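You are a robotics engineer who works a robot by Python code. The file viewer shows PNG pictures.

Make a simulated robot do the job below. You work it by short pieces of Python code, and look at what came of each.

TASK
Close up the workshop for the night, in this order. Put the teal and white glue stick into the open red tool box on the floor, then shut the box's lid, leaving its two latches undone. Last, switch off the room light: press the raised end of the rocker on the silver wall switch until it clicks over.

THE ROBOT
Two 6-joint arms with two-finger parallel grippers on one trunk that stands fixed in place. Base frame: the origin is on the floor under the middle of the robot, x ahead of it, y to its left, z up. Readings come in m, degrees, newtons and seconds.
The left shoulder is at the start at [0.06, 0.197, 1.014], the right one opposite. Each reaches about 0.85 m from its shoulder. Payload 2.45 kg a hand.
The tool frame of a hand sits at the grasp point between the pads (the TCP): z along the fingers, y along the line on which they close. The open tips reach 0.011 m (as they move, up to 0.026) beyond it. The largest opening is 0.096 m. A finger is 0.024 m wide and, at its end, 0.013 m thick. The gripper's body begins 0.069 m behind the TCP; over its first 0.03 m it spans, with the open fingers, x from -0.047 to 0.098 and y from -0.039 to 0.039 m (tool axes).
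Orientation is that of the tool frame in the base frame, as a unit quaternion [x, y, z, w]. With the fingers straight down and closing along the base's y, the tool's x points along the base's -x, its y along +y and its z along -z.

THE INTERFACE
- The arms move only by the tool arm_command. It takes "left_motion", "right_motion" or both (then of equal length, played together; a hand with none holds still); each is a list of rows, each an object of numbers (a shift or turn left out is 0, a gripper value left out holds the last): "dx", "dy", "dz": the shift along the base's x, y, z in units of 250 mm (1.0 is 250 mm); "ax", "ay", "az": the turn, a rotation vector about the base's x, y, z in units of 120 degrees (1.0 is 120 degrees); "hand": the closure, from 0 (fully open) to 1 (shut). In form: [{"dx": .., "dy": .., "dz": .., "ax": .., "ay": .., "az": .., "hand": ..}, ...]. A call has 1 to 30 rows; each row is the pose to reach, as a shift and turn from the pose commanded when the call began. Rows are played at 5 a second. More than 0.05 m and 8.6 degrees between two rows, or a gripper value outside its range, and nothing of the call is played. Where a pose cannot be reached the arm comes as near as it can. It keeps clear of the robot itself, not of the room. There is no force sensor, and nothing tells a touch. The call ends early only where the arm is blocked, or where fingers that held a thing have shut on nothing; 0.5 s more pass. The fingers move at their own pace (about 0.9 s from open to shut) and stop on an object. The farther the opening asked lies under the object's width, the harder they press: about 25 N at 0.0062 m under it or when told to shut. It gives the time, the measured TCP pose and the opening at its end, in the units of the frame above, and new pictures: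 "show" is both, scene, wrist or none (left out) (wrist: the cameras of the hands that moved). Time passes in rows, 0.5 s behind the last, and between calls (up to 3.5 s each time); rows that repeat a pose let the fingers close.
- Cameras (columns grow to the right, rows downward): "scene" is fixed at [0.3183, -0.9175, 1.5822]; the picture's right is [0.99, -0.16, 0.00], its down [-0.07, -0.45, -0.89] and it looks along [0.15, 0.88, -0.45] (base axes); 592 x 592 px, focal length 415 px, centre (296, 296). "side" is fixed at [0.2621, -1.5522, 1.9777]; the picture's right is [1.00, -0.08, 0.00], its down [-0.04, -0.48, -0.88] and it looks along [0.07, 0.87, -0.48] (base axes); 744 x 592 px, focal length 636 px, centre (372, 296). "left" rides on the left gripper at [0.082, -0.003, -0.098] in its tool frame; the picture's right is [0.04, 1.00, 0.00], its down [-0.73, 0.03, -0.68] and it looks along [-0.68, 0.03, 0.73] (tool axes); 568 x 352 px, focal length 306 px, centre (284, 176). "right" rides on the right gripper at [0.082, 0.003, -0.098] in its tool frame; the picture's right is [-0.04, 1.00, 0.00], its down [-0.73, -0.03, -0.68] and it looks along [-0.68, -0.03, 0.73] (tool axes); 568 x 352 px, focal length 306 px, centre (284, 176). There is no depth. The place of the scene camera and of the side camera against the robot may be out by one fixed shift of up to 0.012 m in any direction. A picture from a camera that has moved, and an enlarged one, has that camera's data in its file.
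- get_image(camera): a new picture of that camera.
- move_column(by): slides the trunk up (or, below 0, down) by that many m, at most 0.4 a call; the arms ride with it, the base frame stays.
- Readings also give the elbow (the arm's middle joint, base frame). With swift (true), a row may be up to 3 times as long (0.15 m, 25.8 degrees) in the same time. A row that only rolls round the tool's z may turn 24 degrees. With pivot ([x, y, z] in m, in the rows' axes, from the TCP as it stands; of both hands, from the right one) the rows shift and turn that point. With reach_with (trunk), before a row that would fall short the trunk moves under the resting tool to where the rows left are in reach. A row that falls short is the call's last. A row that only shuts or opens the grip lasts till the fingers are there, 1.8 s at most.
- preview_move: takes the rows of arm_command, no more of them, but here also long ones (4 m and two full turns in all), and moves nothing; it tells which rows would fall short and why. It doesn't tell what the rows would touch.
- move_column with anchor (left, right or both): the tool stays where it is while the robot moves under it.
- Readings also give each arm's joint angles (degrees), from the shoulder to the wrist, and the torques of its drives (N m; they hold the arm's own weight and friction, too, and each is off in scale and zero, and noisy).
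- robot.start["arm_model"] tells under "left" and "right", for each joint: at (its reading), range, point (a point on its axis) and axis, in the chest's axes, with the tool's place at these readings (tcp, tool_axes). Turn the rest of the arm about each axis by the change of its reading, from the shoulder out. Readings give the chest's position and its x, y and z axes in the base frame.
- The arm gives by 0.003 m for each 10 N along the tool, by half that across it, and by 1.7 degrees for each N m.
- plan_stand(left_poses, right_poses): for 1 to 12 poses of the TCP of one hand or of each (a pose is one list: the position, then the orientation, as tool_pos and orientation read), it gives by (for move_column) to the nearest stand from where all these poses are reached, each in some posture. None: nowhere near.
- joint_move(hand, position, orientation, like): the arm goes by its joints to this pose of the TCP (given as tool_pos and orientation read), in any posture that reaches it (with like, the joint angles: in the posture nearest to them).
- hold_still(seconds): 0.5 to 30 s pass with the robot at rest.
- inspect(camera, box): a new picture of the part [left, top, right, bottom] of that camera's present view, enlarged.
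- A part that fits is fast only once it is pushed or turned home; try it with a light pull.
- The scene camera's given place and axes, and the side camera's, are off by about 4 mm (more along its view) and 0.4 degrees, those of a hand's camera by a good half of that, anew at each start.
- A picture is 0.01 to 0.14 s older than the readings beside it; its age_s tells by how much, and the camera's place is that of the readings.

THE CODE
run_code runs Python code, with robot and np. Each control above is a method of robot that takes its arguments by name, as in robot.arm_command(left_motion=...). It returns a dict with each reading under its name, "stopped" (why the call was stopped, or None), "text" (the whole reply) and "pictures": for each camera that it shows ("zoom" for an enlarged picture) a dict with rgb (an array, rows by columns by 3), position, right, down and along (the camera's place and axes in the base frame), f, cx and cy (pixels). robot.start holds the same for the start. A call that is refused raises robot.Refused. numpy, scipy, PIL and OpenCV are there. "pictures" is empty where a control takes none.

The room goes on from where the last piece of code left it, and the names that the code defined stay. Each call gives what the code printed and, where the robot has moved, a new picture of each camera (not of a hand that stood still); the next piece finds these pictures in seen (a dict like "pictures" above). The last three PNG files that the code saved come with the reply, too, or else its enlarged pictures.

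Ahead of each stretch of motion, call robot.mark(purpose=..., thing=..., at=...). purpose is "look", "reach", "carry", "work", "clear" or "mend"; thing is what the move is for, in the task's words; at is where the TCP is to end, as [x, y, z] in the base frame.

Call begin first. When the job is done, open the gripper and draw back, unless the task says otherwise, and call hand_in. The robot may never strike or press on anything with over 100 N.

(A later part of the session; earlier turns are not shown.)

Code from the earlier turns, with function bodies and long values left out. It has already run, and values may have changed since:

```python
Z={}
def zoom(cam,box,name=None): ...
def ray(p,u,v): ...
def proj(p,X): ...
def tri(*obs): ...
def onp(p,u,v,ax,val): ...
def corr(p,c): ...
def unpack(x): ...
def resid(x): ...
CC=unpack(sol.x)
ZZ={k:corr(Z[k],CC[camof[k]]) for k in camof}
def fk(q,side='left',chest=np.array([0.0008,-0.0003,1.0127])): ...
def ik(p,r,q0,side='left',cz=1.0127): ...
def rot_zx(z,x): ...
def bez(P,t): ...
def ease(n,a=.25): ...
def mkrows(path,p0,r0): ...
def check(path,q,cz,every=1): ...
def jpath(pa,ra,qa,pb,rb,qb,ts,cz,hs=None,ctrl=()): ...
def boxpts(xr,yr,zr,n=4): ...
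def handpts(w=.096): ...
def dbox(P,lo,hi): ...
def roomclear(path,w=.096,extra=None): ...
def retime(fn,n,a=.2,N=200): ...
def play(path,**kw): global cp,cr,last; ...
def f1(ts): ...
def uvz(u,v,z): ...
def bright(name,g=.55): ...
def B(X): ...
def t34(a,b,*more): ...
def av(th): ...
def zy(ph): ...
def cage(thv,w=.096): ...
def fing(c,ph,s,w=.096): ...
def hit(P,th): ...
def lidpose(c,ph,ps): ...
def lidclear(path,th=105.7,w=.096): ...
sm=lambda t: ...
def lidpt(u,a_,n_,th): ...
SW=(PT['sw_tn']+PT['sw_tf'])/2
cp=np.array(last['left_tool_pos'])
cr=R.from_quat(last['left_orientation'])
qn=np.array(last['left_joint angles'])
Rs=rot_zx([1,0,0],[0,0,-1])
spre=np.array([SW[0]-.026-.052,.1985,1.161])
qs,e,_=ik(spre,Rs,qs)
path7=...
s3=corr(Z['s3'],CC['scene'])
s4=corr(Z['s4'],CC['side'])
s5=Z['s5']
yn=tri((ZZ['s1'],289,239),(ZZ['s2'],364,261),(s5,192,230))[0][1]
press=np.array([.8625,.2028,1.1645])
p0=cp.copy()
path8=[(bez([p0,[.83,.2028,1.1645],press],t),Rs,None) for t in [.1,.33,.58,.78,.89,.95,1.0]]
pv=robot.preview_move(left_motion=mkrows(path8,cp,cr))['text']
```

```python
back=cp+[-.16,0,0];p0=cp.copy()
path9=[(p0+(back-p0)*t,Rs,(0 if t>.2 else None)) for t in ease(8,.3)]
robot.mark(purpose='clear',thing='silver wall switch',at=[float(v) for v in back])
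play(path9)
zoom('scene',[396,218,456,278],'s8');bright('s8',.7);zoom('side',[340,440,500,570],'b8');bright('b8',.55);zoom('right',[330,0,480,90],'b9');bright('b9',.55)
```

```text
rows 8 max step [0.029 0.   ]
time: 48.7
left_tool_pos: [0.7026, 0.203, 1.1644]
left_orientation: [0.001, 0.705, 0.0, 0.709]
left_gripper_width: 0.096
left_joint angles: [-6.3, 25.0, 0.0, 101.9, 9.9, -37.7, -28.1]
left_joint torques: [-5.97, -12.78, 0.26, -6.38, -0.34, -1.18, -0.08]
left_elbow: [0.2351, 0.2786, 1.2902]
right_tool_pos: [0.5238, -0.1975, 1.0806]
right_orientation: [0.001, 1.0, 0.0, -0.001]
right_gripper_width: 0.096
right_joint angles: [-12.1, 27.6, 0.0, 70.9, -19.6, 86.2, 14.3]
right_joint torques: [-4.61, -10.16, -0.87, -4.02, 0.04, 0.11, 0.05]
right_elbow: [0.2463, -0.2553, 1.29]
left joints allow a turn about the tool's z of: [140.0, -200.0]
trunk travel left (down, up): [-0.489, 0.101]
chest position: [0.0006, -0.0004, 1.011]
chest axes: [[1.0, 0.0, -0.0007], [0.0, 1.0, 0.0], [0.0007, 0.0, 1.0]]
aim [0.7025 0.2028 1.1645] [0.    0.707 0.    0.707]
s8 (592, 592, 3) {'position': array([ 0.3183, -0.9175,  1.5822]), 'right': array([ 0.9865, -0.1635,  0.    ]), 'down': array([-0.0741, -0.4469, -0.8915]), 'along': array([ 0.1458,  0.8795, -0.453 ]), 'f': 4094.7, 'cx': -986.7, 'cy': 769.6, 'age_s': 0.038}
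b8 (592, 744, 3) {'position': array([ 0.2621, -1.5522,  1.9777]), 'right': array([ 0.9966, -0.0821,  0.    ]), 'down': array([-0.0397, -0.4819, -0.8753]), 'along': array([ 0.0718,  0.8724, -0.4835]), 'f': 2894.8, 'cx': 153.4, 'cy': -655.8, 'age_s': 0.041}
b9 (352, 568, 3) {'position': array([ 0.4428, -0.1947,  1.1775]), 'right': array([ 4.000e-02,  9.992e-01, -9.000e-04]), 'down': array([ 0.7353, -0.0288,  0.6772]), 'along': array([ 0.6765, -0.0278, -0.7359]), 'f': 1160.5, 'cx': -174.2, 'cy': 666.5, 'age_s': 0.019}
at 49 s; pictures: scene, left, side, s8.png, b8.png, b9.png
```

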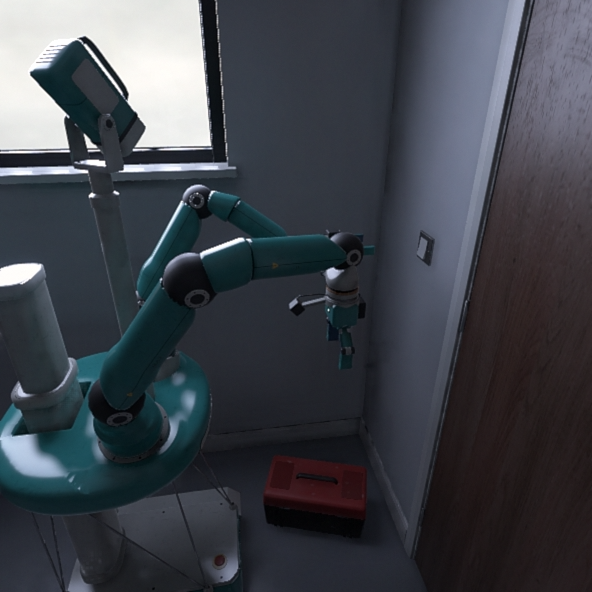

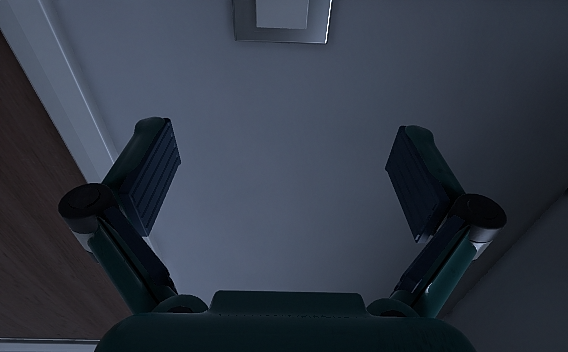

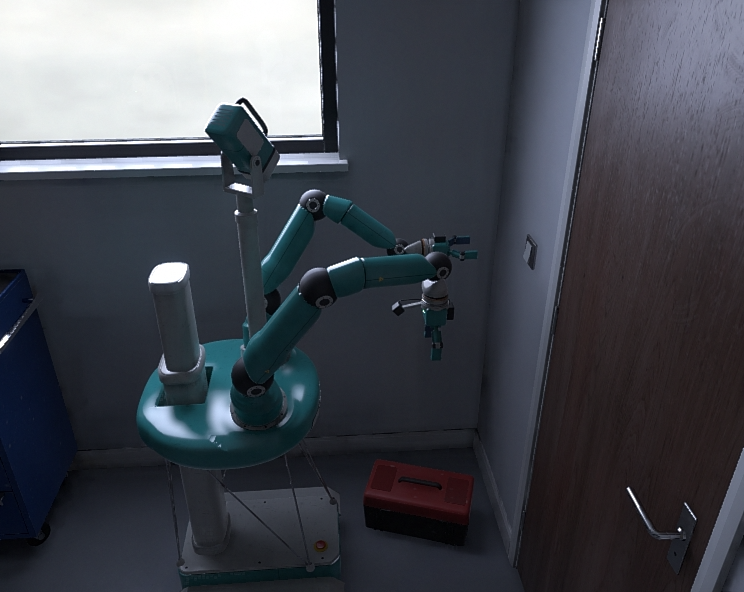

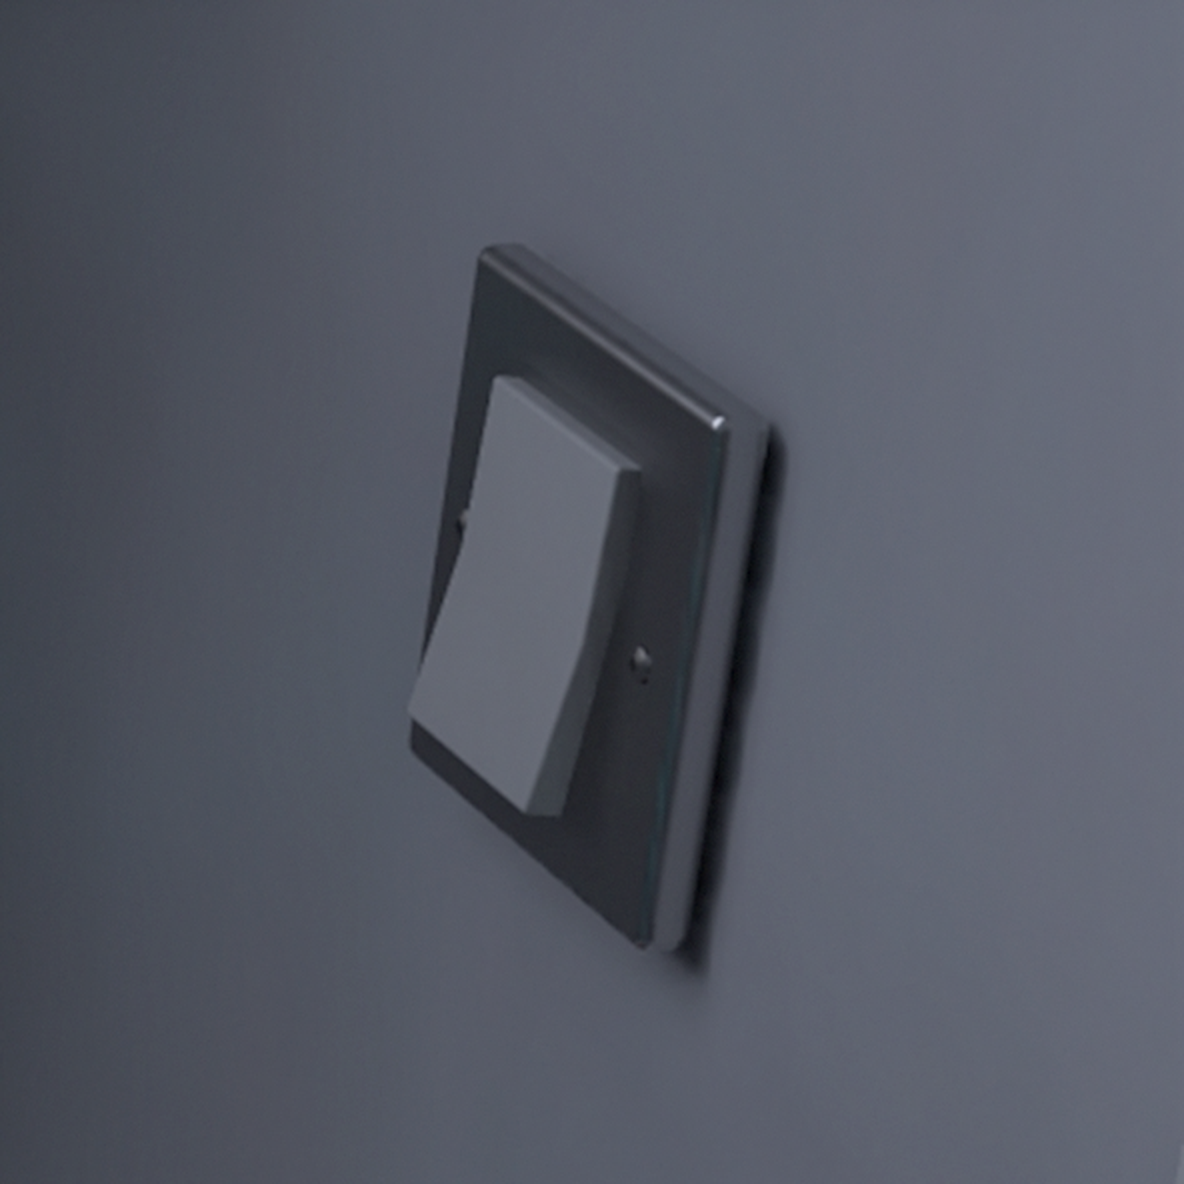

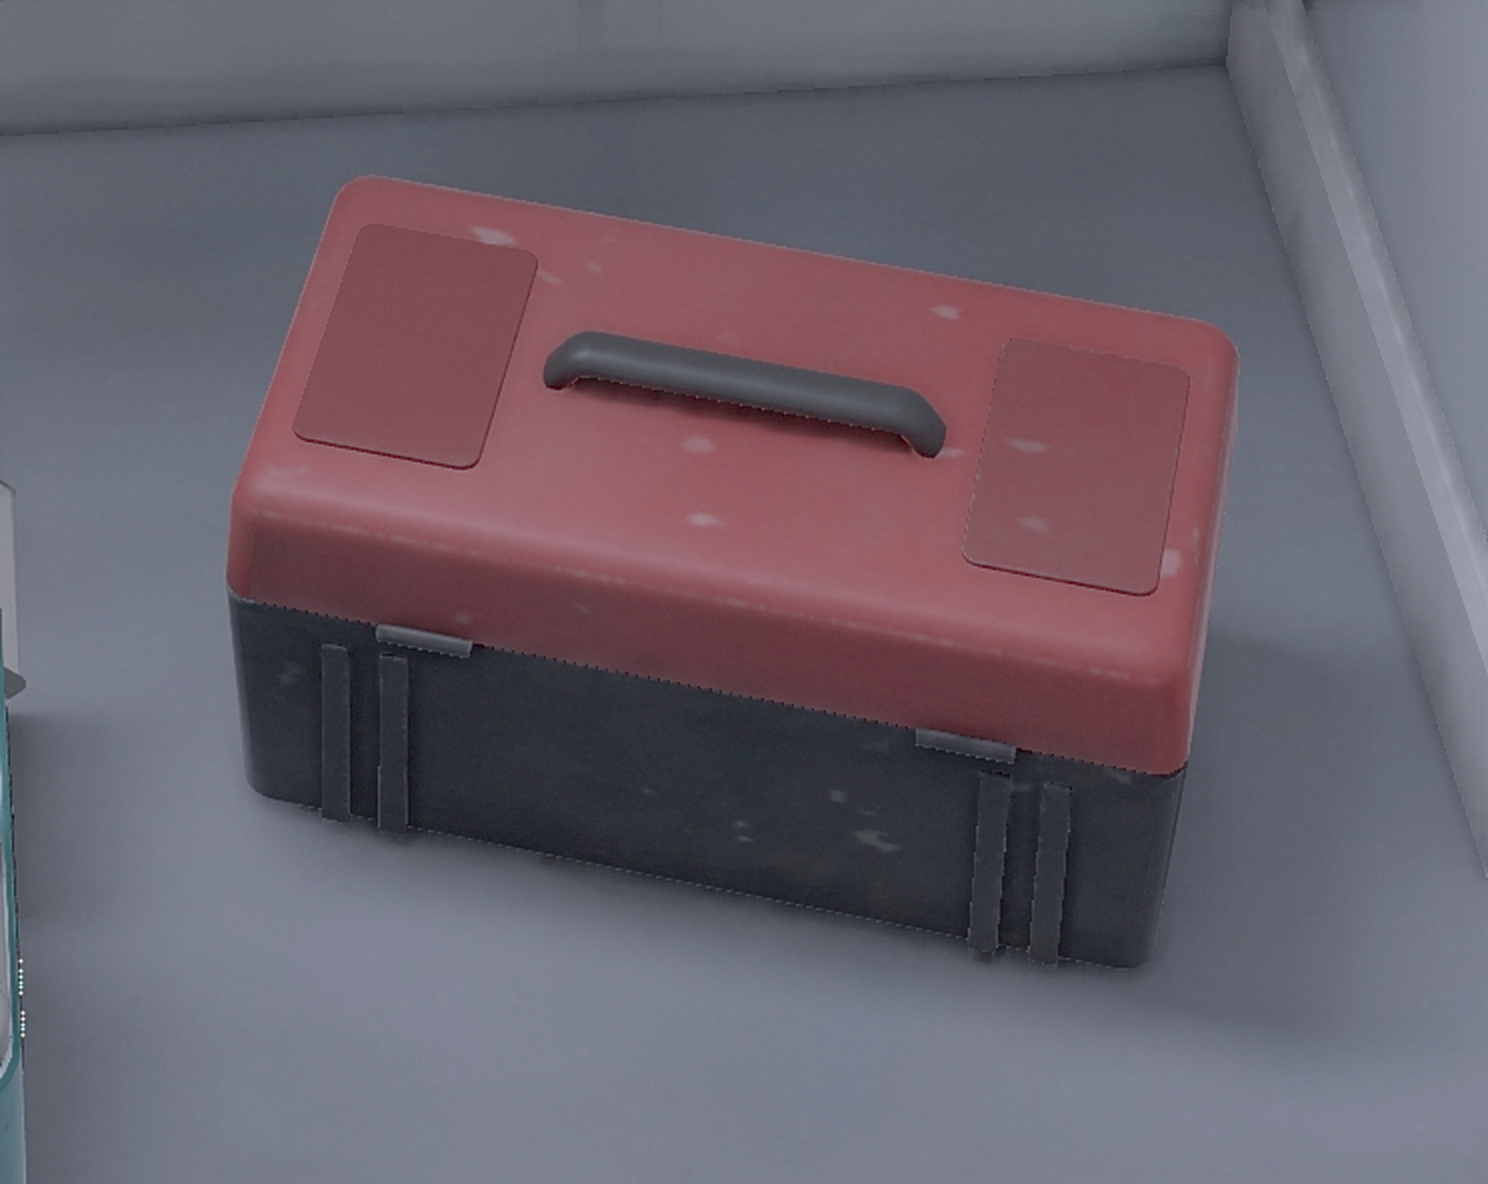

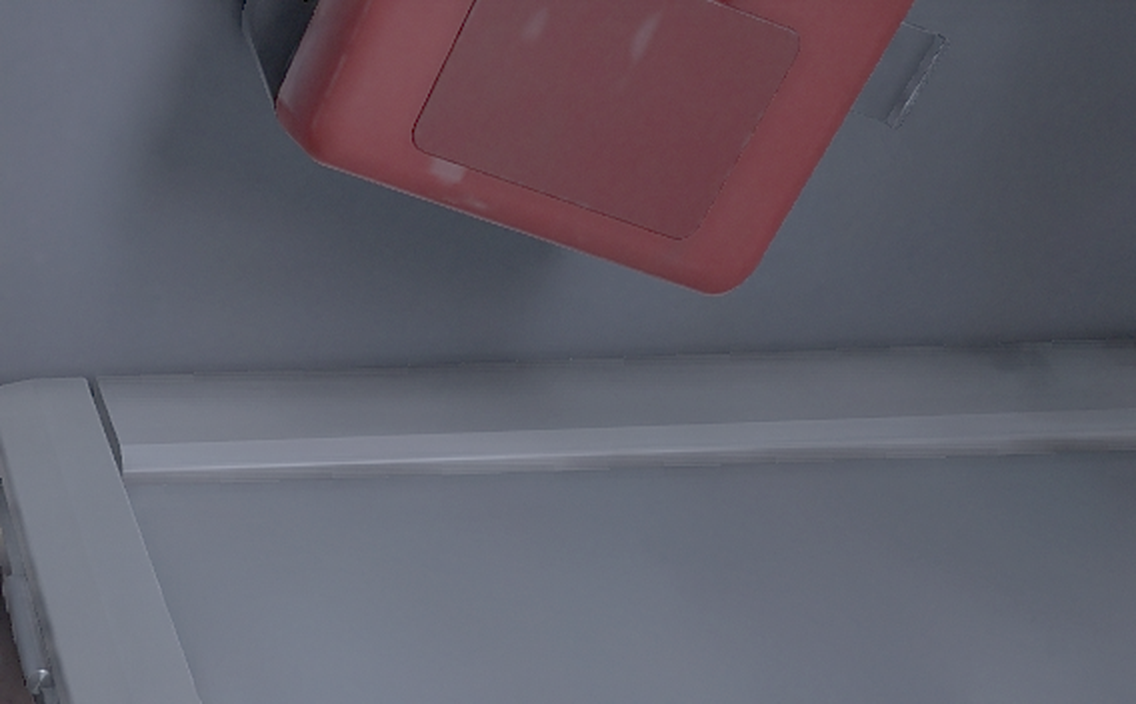

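Request:
hand_in()

```text
Handed in.
```

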